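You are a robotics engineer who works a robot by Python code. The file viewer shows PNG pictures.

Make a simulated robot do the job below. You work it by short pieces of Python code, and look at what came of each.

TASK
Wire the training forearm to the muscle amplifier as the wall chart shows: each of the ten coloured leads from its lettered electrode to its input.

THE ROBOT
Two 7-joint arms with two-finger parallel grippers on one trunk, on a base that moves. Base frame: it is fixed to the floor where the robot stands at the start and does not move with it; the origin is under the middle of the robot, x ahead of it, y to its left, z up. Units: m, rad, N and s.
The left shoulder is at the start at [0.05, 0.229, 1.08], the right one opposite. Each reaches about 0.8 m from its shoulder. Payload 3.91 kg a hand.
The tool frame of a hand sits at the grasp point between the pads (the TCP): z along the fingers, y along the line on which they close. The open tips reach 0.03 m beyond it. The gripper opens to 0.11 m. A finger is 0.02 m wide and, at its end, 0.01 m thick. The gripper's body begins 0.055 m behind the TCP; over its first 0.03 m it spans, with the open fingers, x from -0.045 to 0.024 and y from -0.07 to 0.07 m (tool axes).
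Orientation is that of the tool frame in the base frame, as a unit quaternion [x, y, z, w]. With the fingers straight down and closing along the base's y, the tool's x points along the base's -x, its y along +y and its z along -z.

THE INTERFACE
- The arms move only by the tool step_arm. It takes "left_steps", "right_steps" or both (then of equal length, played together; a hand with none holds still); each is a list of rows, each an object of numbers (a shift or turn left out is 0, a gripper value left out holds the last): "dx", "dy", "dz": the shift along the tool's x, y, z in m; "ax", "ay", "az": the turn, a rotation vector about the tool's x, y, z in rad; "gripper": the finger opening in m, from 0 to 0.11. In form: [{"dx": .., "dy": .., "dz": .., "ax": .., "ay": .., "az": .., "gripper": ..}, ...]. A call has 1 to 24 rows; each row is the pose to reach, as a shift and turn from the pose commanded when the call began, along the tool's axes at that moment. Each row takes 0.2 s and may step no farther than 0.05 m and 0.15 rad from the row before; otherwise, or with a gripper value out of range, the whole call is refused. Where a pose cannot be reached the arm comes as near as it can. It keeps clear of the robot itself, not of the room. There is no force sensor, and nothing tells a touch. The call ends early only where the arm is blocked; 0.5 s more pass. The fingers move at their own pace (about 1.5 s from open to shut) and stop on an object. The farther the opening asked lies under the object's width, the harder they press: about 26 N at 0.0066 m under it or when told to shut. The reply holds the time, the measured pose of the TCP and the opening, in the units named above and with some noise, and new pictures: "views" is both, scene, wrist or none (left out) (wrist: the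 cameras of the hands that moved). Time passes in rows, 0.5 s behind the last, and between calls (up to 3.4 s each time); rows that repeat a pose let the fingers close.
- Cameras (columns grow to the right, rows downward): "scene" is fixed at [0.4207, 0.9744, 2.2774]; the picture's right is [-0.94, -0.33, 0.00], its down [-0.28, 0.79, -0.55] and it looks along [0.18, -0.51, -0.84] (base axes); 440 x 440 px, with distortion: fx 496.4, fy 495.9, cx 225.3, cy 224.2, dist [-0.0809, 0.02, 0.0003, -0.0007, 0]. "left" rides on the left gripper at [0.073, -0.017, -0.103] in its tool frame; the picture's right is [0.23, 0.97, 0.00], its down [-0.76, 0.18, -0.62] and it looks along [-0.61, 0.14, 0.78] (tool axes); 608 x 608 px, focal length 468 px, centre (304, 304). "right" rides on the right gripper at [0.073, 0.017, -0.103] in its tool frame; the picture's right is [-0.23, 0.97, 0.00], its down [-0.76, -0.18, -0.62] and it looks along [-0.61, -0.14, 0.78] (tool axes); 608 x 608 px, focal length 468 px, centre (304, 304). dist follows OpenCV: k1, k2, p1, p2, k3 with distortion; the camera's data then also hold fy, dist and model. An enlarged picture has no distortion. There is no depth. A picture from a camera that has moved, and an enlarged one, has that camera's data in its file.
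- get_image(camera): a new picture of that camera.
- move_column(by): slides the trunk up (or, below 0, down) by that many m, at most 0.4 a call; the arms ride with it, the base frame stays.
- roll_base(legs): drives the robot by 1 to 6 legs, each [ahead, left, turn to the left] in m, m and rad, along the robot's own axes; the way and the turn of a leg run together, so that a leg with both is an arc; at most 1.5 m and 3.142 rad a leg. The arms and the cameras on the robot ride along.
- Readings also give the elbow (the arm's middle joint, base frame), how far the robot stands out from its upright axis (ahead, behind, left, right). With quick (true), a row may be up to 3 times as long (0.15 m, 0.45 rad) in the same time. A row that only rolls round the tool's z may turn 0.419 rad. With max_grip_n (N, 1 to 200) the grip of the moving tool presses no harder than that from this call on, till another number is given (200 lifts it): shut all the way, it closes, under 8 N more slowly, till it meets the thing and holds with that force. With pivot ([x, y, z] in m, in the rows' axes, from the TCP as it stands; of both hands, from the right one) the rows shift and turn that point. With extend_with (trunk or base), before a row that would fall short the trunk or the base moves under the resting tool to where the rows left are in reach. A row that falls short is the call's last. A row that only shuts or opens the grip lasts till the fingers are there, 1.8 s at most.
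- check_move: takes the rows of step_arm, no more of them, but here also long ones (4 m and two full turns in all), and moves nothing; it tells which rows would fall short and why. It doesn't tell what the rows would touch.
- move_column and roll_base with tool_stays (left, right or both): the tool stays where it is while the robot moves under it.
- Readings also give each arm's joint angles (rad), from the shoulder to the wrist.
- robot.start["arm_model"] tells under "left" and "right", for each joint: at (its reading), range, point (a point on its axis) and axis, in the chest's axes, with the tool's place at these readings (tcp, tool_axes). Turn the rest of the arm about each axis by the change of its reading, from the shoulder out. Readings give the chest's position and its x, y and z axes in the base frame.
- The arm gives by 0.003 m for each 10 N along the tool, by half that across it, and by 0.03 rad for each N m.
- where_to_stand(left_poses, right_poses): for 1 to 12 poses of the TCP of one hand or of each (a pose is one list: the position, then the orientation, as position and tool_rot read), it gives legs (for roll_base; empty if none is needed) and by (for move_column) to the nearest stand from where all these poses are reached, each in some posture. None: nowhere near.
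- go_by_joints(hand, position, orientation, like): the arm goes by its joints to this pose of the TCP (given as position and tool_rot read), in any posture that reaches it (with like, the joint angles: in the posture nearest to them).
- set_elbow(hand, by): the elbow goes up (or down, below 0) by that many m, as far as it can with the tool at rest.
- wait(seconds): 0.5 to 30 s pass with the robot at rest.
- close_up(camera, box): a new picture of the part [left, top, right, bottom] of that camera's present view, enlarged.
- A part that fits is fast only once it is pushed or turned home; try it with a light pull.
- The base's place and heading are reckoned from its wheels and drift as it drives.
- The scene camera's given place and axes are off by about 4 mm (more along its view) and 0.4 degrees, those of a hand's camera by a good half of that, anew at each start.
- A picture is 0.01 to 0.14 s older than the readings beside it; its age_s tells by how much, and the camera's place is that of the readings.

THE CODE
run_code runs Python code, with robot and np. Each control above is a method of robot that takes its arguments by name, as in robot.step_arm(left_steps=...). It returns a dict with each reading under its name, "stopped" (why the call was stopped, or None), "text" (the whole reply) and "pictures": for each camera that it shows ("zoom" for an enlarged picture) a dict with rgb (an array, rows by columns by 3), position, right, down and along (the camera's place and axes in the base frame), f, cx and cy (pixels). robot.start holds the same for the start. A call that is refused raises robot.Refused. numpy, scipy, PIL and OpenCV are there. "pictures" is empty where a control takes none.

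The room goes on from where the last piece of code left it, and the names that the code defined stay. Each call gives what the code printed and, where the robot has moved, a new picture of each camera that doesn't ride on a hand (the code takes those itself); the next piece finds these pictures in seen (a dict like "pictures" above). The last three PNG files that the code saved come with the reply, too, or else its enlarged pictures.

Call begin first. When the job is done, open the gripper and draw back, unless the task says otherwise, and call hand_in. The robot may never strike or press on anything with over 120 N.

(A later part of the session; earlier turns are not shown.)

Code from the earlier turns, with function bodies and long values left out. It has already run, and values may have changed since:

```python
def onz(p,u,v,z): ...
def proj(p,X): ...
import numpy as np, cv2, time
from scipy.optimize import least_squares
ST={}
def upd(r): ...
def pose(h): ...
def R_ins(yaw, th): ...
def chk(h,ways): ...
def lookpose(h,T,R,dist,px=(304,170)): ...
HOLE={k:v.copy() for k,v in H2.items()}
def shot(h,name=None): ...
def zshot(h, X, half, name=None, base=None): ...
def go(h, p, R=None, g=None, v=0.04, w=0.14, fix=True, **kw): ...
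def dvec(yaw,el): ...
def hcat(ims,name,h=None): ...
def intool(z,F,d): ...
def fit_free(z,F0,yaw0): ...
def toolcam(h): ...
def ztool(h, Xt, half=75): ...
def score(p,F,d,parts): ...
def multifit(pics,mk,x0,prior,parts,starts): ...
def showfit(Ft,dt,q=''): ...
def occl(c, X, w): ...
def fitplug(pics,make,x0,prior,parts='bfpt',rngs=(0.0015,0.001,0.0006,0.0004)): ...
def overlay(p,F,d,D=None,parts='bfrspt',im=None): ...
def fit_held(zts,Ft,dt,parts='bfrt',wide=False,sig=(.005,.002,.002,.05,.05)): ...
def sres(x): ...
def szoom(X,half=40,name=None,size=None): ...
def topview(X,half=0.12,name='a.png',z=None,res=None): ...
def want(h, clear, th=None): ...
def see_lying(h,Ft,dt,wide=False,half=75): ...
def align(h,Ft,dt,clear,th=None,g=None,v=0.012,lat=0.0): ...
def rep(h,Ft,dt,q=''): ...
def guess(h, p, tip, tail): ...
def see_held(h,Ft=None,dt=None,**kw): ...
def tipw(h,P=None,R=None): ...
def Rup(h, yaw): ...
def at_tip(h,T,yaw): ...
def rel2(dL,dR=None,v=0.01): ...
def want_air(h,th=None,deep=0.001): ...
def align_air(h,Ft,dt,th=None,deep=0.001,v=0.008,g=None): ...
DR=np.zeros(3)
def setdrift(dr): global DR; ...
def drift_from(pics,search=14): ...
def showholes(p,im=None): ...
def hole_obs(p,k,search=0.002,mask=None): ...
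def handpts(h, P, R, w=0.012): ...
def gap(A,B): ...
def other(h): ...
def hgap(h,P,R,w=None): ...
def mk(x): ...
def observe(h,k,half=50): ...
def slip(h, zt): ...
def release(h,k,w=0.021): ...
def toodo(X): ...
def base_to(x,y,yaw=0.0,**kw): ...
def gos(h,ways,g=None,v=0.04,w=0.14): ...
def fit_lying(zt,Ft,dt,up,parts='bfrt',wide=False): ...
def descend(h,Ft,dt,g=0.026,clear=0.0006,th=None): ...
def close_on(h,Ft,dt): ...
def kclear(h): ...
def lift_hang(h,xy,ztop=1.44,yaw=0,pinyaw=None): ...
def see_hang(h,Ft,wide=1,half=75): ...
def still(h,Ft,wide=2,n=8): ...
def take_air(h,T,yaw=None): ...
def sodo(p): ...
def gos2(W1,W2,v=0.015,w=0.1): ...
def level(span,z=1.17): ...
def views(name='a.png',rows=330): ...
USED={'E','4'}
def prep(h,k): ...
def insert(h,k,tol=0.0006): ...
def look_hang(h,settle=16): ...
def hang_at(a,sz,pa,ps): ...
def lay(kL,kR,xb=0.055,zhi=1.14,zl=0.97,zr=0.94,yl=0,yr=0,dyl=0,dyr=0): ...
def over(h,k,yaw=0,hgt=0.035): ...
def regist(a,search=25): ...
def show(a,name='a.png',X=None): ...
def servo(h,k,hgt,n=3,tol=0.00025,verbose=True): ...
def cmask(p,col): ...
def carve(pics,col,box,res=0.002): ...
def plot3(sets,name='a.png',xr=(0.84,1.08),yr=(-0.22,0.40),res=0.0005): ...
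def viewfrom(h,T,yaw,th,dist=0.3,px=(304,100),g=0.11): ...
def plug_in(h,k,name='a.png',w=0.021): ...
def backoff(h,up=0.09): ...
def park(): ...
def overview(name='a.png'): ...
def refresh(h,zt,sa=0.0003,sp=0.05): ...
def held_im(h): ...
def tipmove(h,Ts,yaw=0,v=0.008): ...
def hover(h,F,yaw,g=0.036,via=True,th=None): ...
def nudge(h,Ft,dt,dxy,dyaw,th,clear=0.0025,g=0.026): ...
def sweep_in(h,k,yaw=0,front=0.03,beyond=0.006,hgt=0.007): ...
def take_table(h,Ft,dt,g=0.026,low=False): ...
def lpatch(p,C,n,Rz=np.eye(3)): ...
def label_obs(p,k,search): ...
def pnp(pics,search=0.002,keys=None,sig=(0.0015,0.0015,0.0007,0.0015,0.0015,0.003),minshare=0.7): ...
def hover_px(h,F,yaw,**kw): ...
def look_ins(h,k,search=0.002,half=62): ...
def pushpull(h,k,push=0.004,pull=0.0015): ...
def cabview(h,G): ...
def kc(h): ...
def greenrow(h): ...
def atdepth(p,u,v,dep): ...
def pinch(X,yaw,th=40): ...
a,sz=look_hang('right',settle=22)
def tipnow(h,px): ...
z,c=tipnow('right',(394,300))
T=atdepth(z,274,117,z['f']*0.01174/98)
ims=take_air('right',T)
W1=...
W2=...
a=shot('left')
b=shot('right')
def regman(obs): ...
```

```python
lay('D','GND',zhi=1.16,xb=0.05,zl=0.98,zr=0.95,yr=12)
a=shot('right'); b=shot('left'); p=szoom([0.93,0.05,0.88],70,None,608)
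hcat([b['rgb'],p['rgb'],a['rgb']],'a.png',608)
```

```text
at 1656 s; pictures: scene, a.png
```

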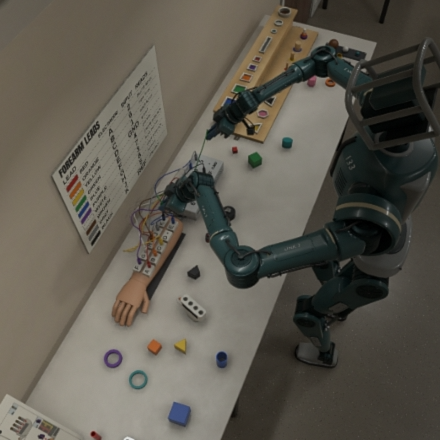

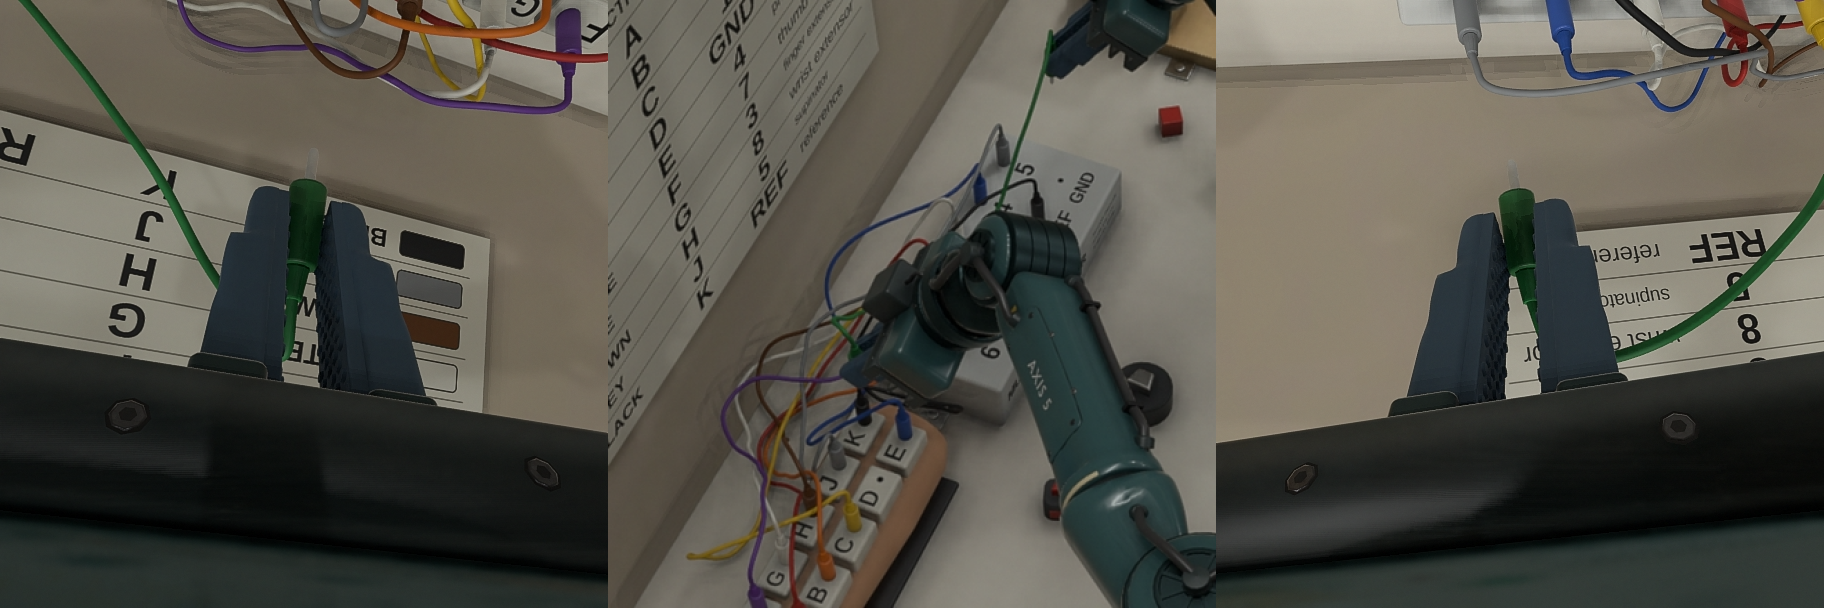

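```python
a=over('right','GND',12,0.035); regist(a,25); show(a,'a.png')
```

```text
drift [ 0.0057 -0.0201 -0.02  ] ['GND'] rms 0.0
at 1658 s; pictures: scene, a.png
```

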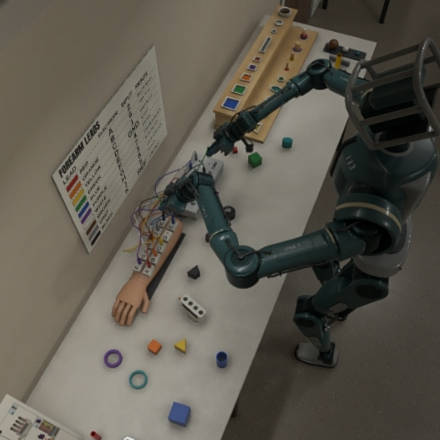

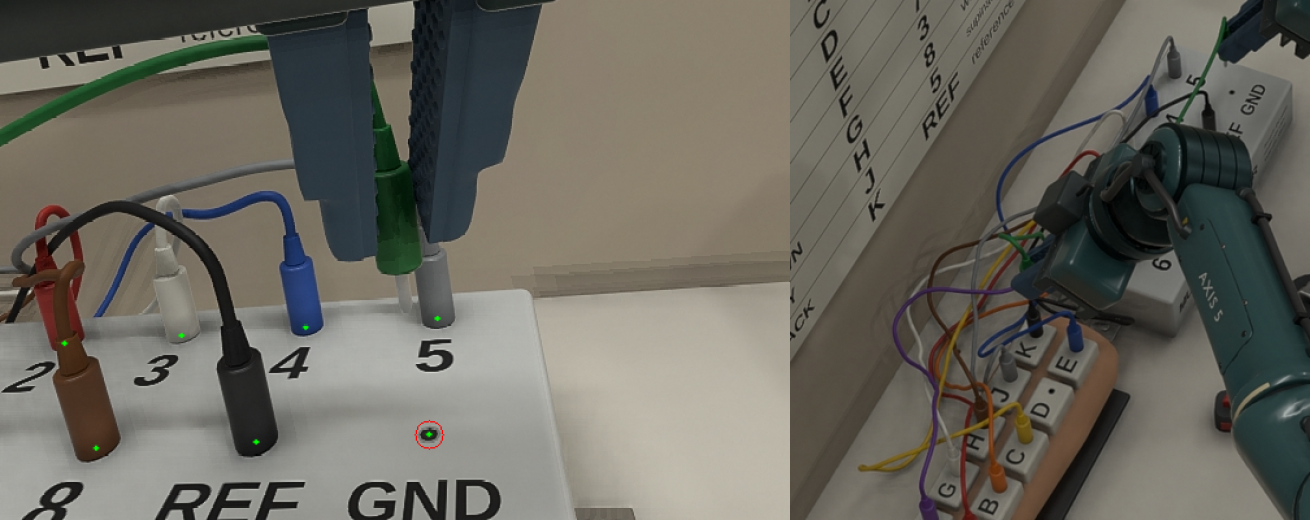

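```python
a=over('right','GND',12,0.012); regist(a,12)
h,k='right','GND'
i0=prep(h,k); ims=insert(h,k); hcat([i0]+ims,'b.png',380); pushpull(h,k)
```

```text
drift [ 0.0034 -0.021  -0.02  ] ['GND'] rms 0.01
[ 1.38 -1.53 12.95] {'seen': ['GND', "3'", "ref'", "gnd'", 'GNDz'], 'x': array([-0.53, -0.96,  0.49, -0.87,  0.26,  7.3 ]), 'rms': 0.87}
right refresh ax 1.19 lat -0.01 side -0.04 pivot -1.47 {'inl': 1.0, 'med': 0.025, 'n': 28}
GND start [-0.5 -0.2  2.5] | -3.0>-3.3 (0.8,0.3) n3 s0.1 | -8.0>-7.8 (0.9,0.3) n3 s0.1 | -11.0>-8.7 (1.0,0.4) n3 s0.1 | -14.0>-9.6 (0.7,0.2) n3 s0.0 | -17.0>-10.6 (1.0,0.4) n3 s-0.1 | -20.0>-14.3 (1.1,0.4) n3 s0.1 | -21.6>-14.4 (1.5,0.5) n3 s0.1 | pull -14.5
push [0.9 1.8]
pull [ 0.8 -0.5]
rest [ 0.6 -0.5]
at 1669 s; pictures: scene, b.png, a.png
```

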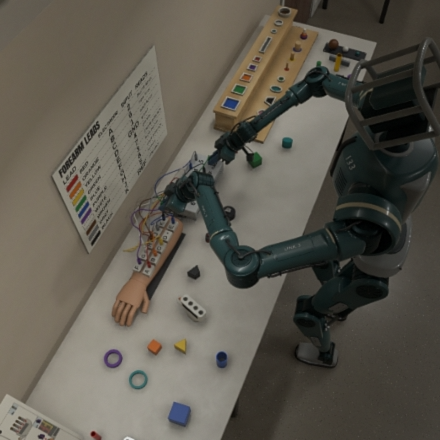

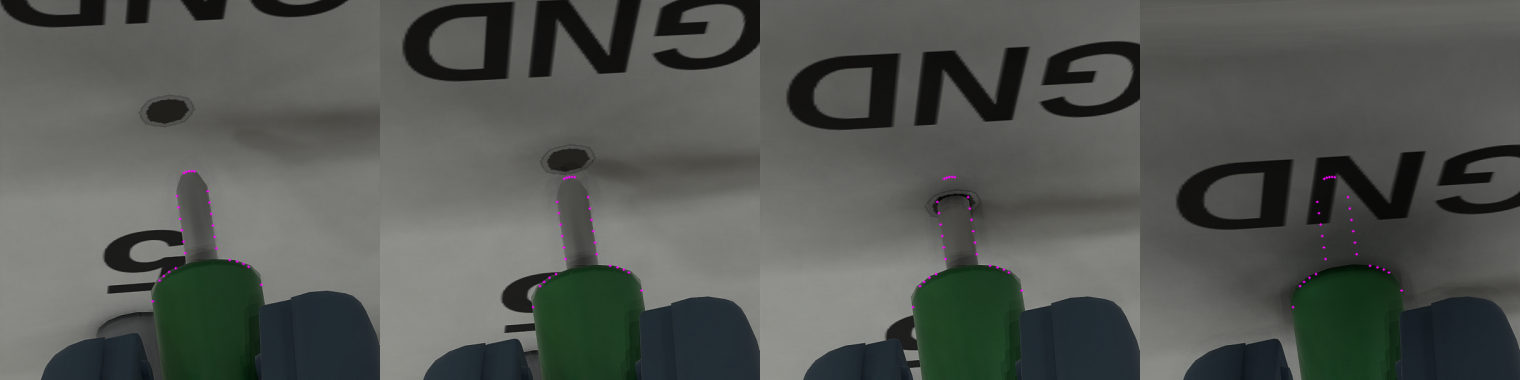

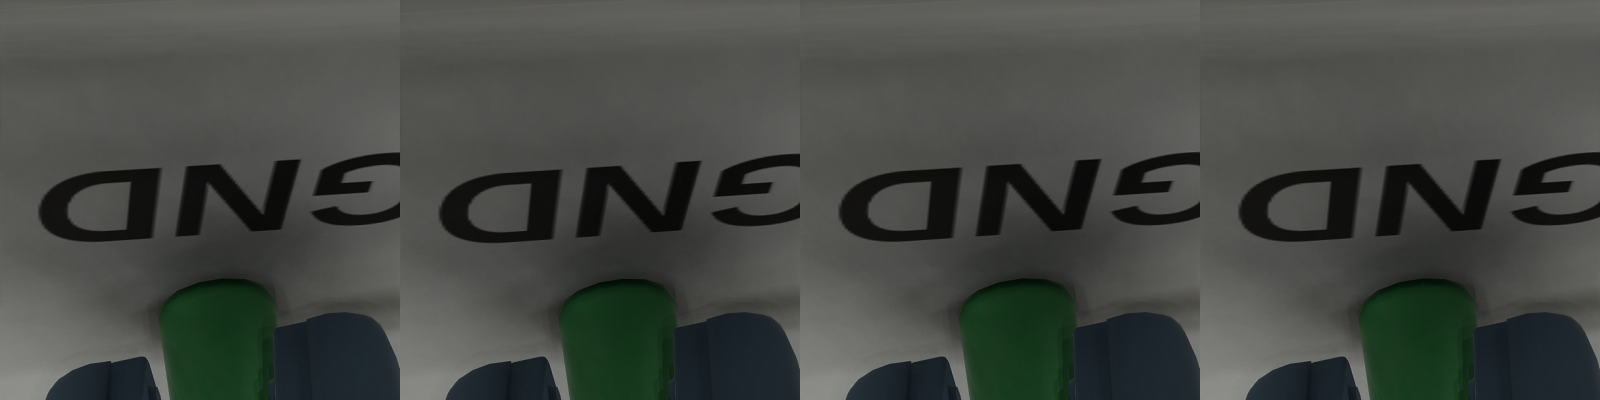

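```python
im=release('right','GND',0.021); USED.add('GND'); backoff('right')
a=over('left','D',0,0.04); regist(a,25); show(a,'a.png')
```

```text
drift [ 0.0071 -0.0186 -0.02  ] ['D'] rms 0.01
at 1677 s; pictures: scene, a.png
```

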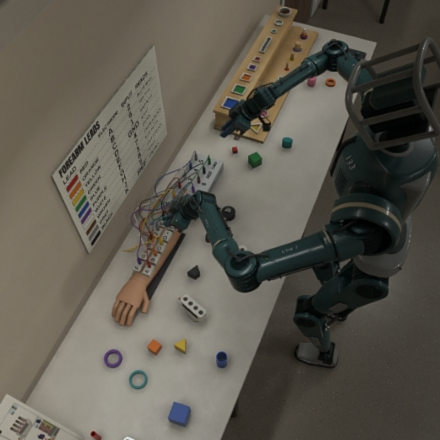

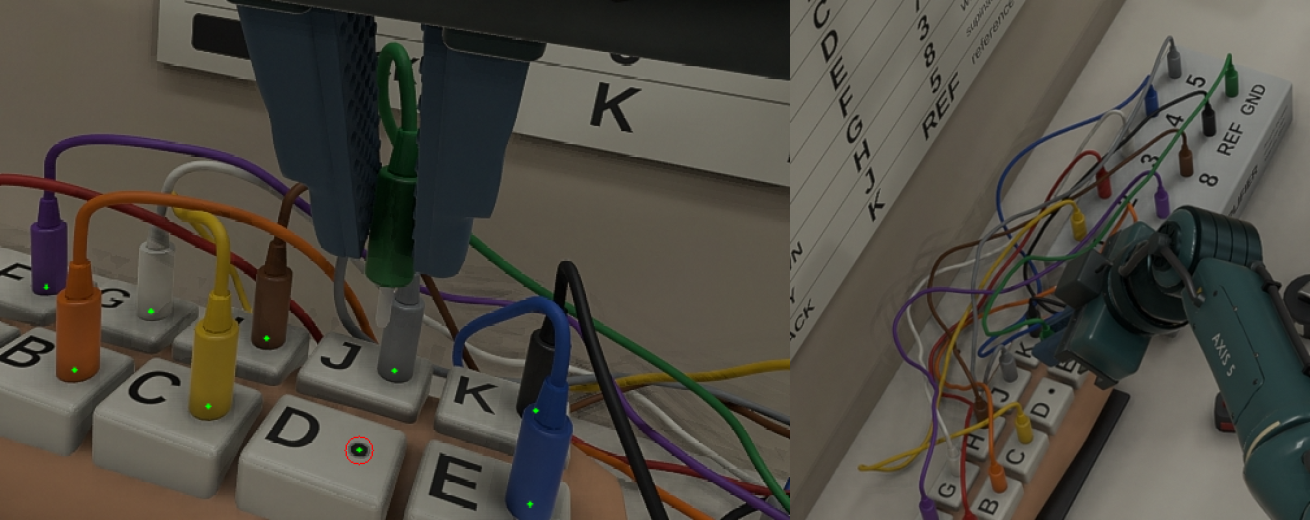

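```python
a=over('left','D',0,0.012); regist(a,12)
h,k='left','D'
i0=prep(h,k); ims=insert(h,k); hcat([i0]+ims,'b.png',380); pushpull(h,k)
```

```text
drift [ 0.007  -0.0198 -0.02  ] ['D'] rms 0.0
[-0.75  0.34 12.03] {'seen': ['D', "c'", "d'", "e'", "k'", 'Dz'], 'x': array([-0.05, -0.65,  0.03, -1.39, -0.25,  5.67]), 'rms': 0.46}
left refresh ax 0.17 lat 0.16 side -0.50 pivot 0.00 {'inl': 0.97, 'med': 0.046, 'n': 31}
D start [ 0.4 -0.2  2.2] | -3.3>-2.9 (0.8,0.2) n4 s-0.1 | -8.3>-7.1 (0.8,0.1) n4 s-0.1 | -11.3>-8.7 (0.8,0.1) n4 s-0.1 | -14.3>-10.0 (0.9,0.1) n4 s-0.1 | -17.3>-12.9 (0.7,0.1) n3 s-0.1 | -20.3>-14.9 (1.0,0.1) n2 s-0.0 | -21.9>-14.9 (1.0,0.1) n2 s-0.0 | pull -14.8
push [0.6 0.2]
pull [ 0.5 -0. ]
rest [ 0.4 -0.1]
at 1688 s; pictures: scene, b.png, a.png
```

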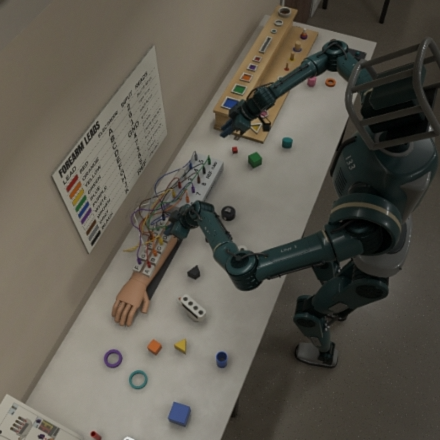

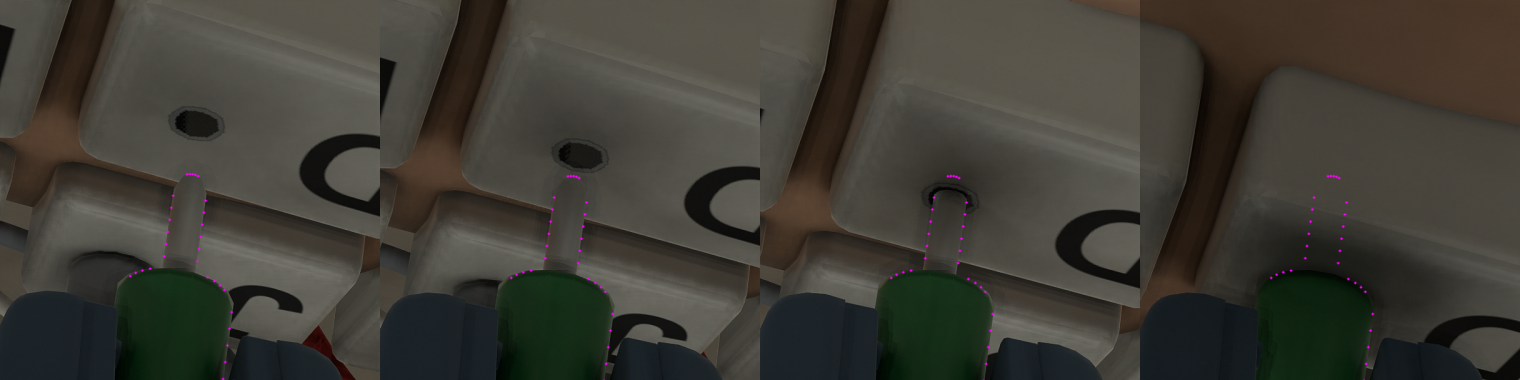

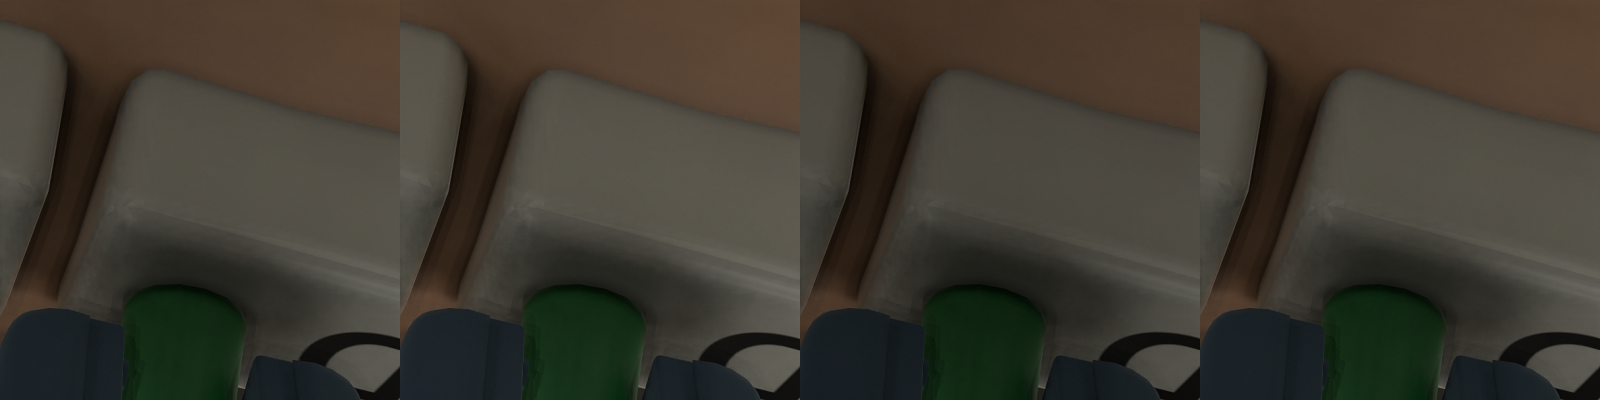

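```python
im=release('left','D',0.021); USED.add('D'); backoff('left',0.05)
P,R=pose('left'); go('left',P+[-0.06,0,0.0],R,v=0.02)
P,R=pose('right'); go('right',P+[-0.06,0,0.0],R,v=0.02)
EL=np.mean([HOLE[k] for k in 'ABCDEFGHJK'],0); AM=np.mean([HOLE[k] for k in ['1','2','3','4','5','6','7','8','REF','GND']],0)
for h,T,yaw in(('left',EL,-20),('right',AM,15)):
    R=R_ins(yaw,36); P=lookpose(h,T+[0,0,0.01],R,0.29,(304,170)); pts,rad=handpts(h,P,R,0.11); print(h,P,'low',(pts[:,2]-rad).min(),'max x',(pts[:,0]+rad).max(),chk(h,[(P,R)])[:90])
overview('a.png')
```

```text
left [0.8135 0.2632 0.9669] low 0.9370592240181874 max x 0.8588565875341161 every row is in reach
right [ 0.7985 -0.1012  0.9387] low 0.9088936691247615 max x 0.8390157546846458 every row is in reach
at 1695 s; pictures: scene, a.png
```

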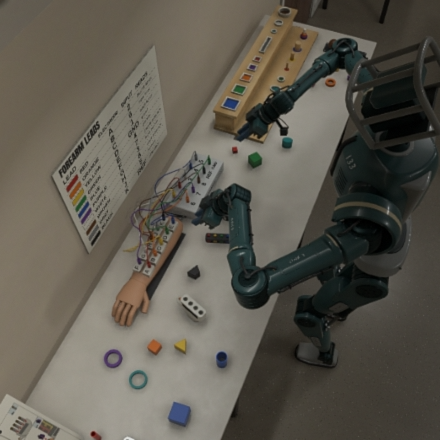

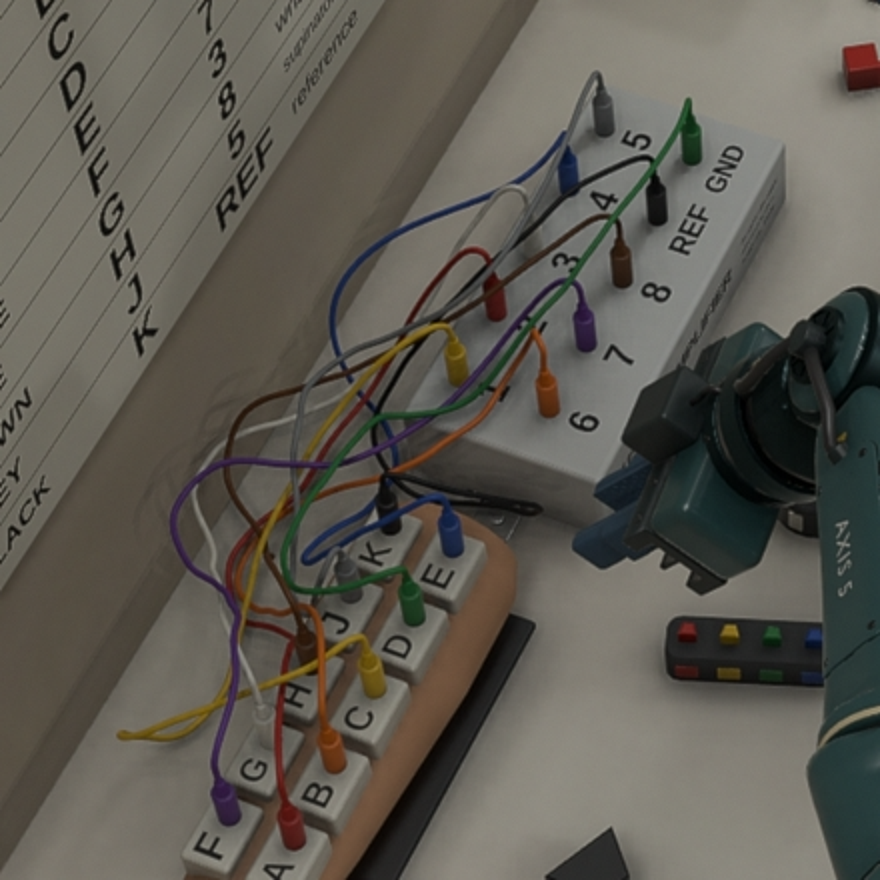

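```python
def lowview(h,T,yaw,keys,name):
    R=R_ins(yaw,42); P=lookpose(h,T+[0,0,0.01],R,0.29,(304,235)); pts,rad=handpts(h,P,R,0.11); lo=(pts[:,2]-rad).min(); mx=(pts[:,0]+rad).max(); print(h,round(lo,3),round(mx,3))
    assert lo>0.85 and mx<0.865
    go(h,P,R,g=0.11,v=0.02); upd(robot.wait(seconds=1.5)); a=shot(h); tiles=[]
    for k in keys:
        im=np.ascontiguousarray(zshot(h,HOLE[k]+[0,0,0.012],45)['rgb'][::-1,::-1]); im=cv2.resize(im,(300,300),interpolation=cv2.INTER_AREA); im=np.clip(im*1.35,0,255).astype(np.uint8); cv2.putText(im,k,(8,28),0,0.9,(255,255,0),2); tiles.append(im)
    from PIL import Image
    full=np.clip(cv2.resize(np.ascontiguousarray(a['rgb'][::-1,::-1]),(600,600))*1.25,0,255).astype(np.uint8)
    Image.fromarray(np.hstack([full,np.vstack([np.hstack(tiles[:5]),np.hstack(tiles[5:])])])).save(name)
lowview('left',EL,-22,list('FGHJKABCDE'),'a.png')
lowview('right',AM,14,['1','2','3','4','5','6','7','8','REF','GND'],'b.png')
```

```text
left 0.89 0.838
right 0.861 0.814
at 1702 s; pictures: scene
```

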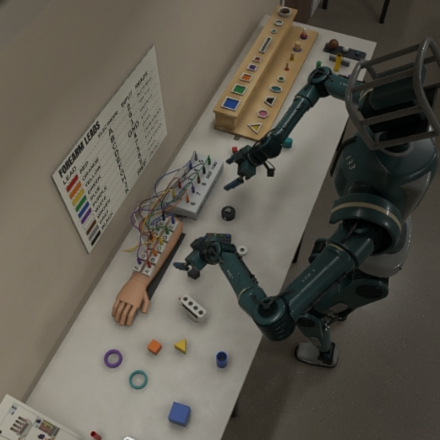

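```python
from PIL import Image
A_=np.array(Image.open('a.png')); B_=np.array(Image.open('b.png')); print(A_.shape)
Image.fromarray(A_[:,600:]).save('c.png'); Image.fromarray(B_[:,600:]).save('d.png'); Image.fromarray(np.hstack([A_[:,:600],B_[:,:600]])).save('e.png')
```

```text
(600, 2100, 3)
at 1702 s; pictures: c.png, d.png, e.png
```

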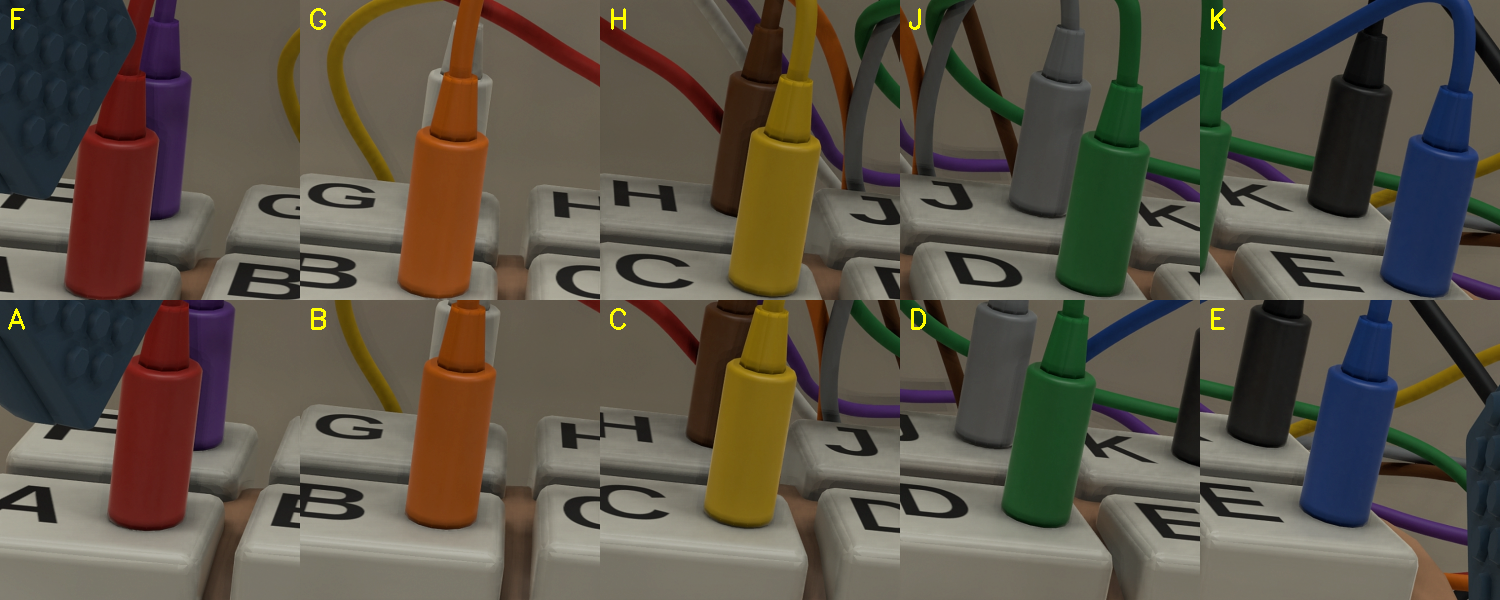

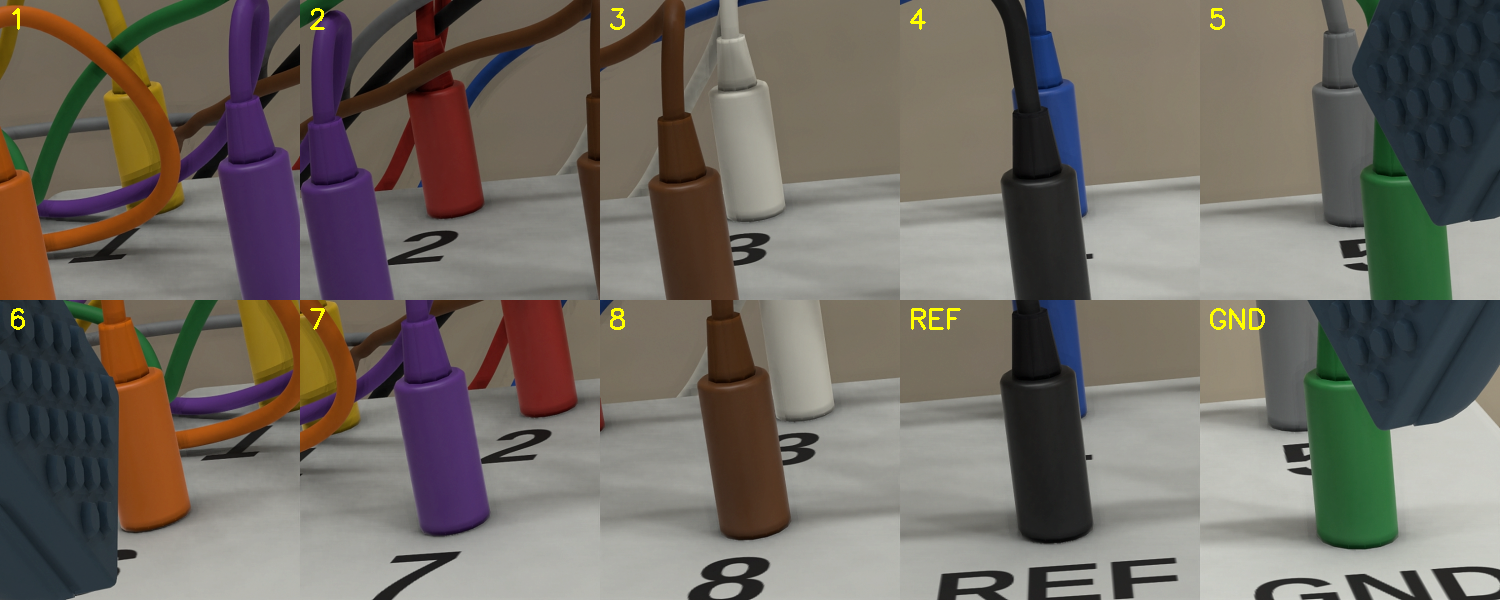

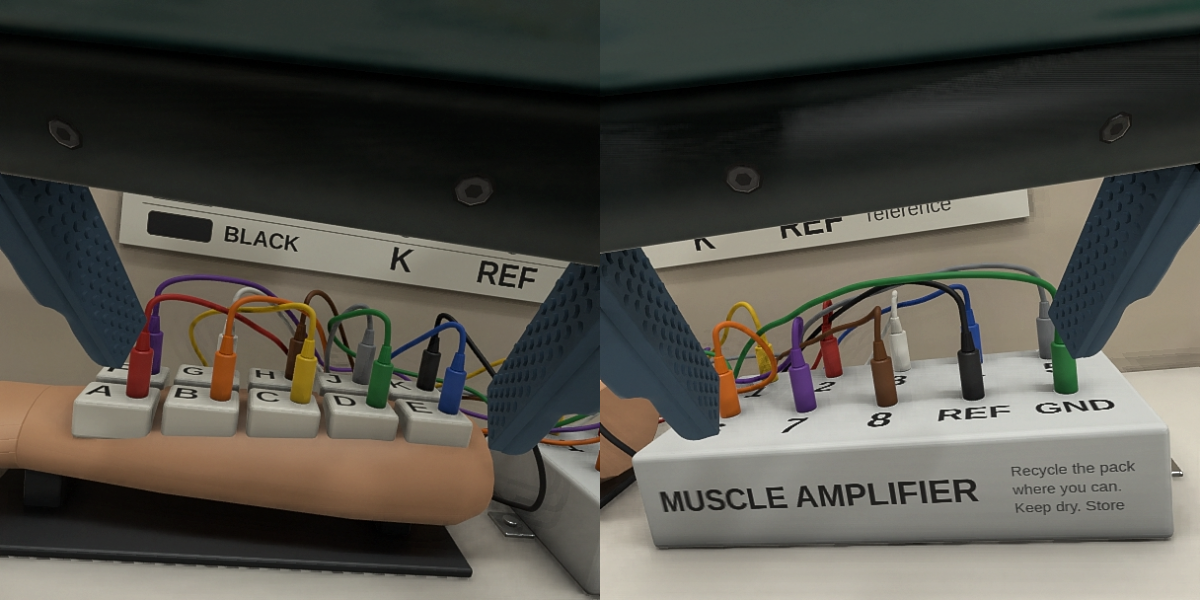

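```python
P,R=pose('left'); go('left',P+[-0.005,-0.06,0.005],R,v=0.015); upd(robot.wait(seconds=1))
zg=np.ascontiguousarray(zshot('left',HOLE['G']+[0,0,0.012],50)['rgb'][::-1,::-1])
for h in('left','right'):
    P,R=pose(h); go(h,P+[-0.05,0,0.12],R,v=0.025)
bx,by,bh=ST['robot x, y, heading']; base_to(0.02,by,bh)
bx,by,bh=ST['robot x, y, heading']
for h,s in(('left',1),('right',-1)): go(h,[bx+0.38,by+s*0.33,1.14],R_ins(0,30),g=0.08)
upd(robot.wait(seconds=3))
ch=szoom([1.085,0.07,1.09],85,None,608)
hcat([np.clip(zg*1.35,0,255).astype(np.uint8),np.clip(ch['rgb']*1.4,0,255).astype(np.uint8)],'c.png',608)
s0=robot.start['pictures']['scene']['rgb']; s1=robot.get_image(camera='scene')['pictures']['scene']['rgb']
hcat([cv2.resize(s0,(880,880),interpolation=cv2.INTER_CUBIC),cv2.resize(s1,(880,880),interpolation=cv2.INTER_CUBIC)],'d.png',880)
df=np.abs(cv2.GaussianBlur(s0.astype(np.float32),(0,0),0.8)-cv2.GaussianBlur(s1.astype(np.float32)*s0.mean()/s1.mean(),(0,0),0.8))
Image.fromarray(cv2.resize(np.clip(df*4,0,255).astype(np.uint8),(880,880))).save('e.png')
print(ST['left_position'],ST['right_position'],ST['left_width'],ST['right_width'])
```

```text
[0.3961, 0.3487, 1.1398] [0.396, -0.3104, 1.1402] 0.08 0.0799
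at 1717 s; pictures: scene, c.png, d.png, e.png
```

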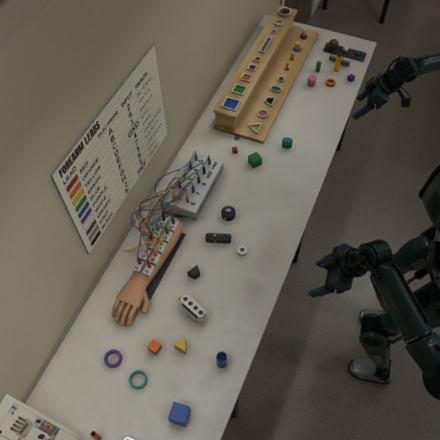

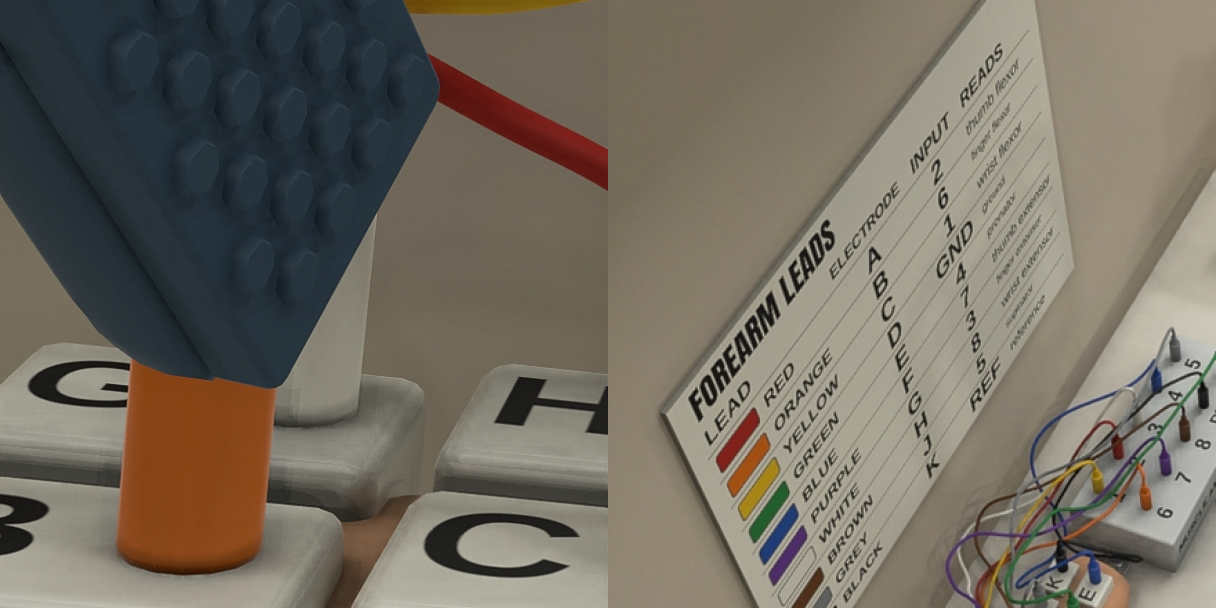

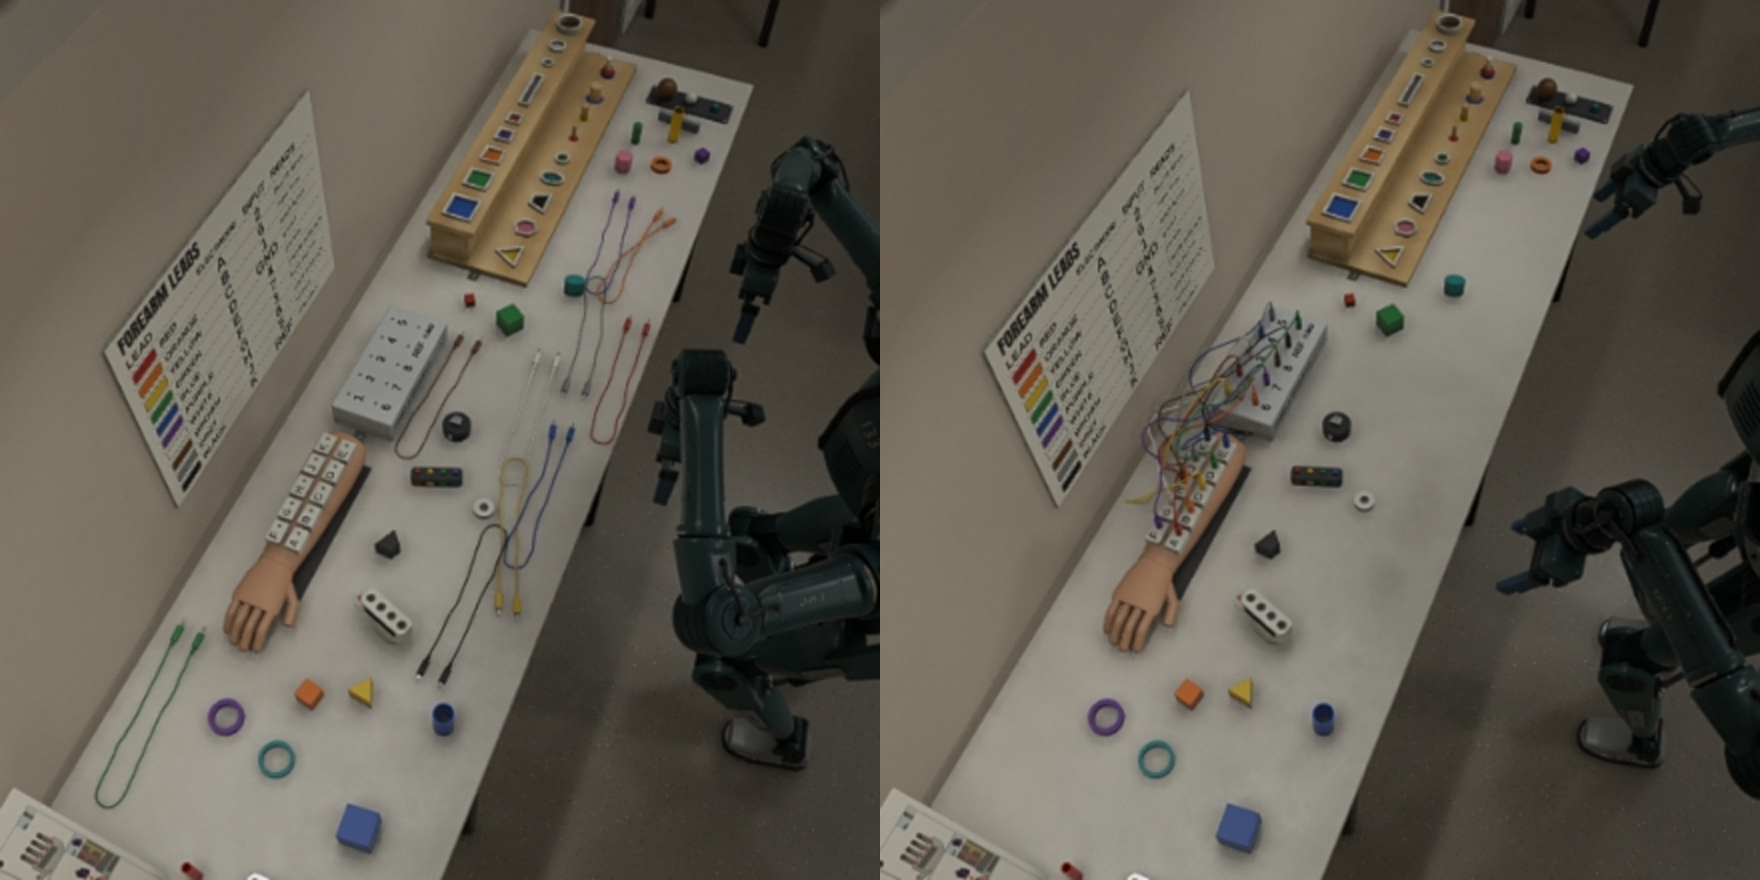

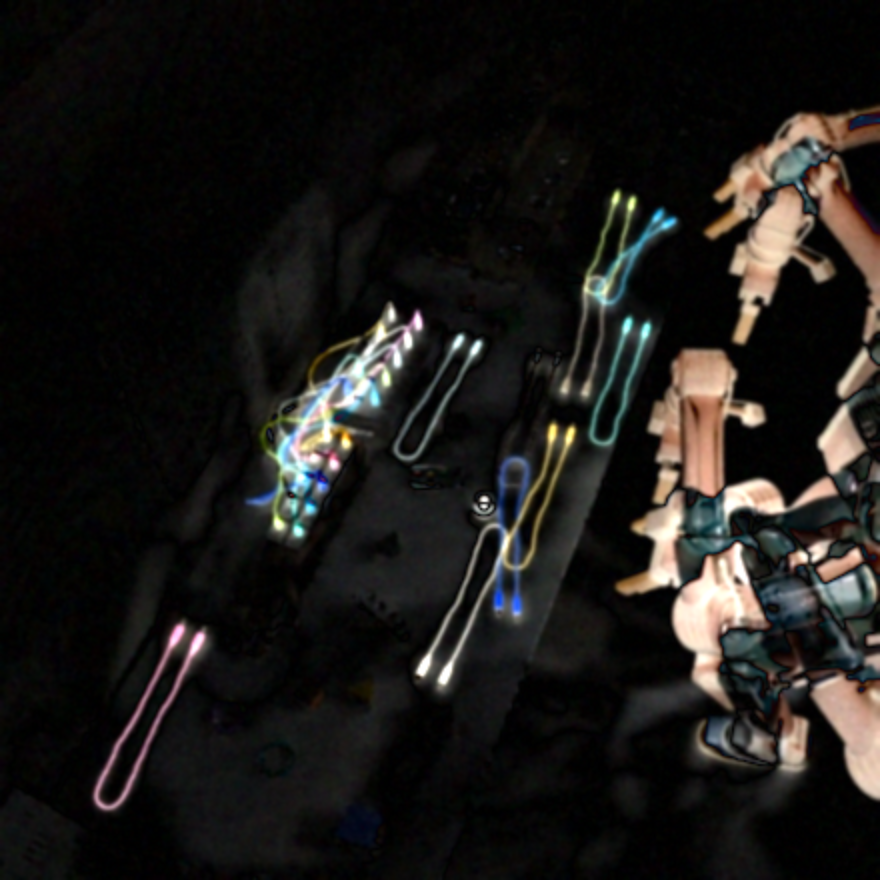

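```python
p0=robot.start['pictures']['scene']
def ringc(im):
    c=im[240:264,230:254].astype(float).mean(2); c=cv2.resize(c,None,fx=10,fy=10,interpolation=cv2.INTER_CUBIC); sub=c[60:190,80:160]; v,u=np.unravel_index(np.argmin(cv2.GaussianBlur(sub,(0,0),4)+400*((np.indices(sub.shape)[1]-40)**2>300)),sub.shape); return c,(u+80,v+60)
c0,_=ringc(s0); c1,_=ringc(s1)
t=c0[90:190,70:170].astype(np.float32); r=cv2.matchTemplate(c1.astype(np.float32),t,cv2.TM_CCOEFF_NORMED); v,u=np.unravel_index(r.argmax(),r.shape); du,dv=(u-70)/10,(v-90)/10; print(du,dv,r.max())
print('shift m',onz(p0,242+du,254+dv,0.775)-onz(p0,242,254,0.775))
up=lambda im:cv2.resize(im[215:275,200:260],(500,500),interpolation=cv2.INTER_CUBIC)
hcat([up(s0),up(s1),szoom(onz(p0,230,245,0.77),30,None,500)['rgb']],'f.png',500)
```

```text
0.2 -3.8 0.98320097
shift m [ 0.0041 -0.0147 -0.    ]
at 1717 s; pictures: f.png
```

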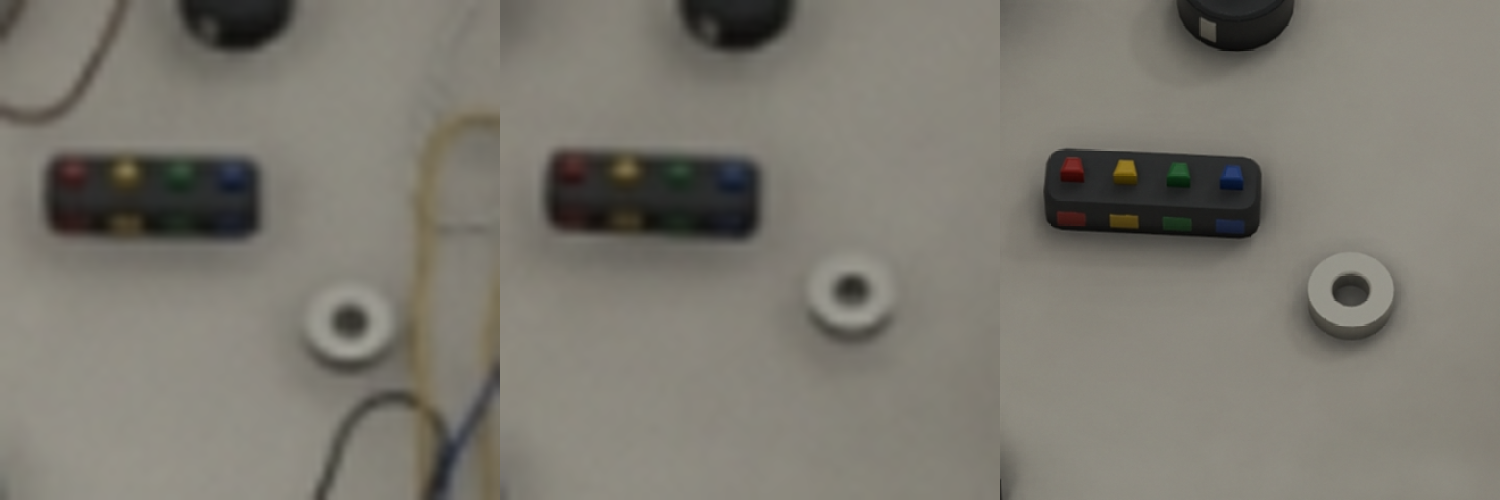

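Request:
hand_in()

```text
Handed in.
```

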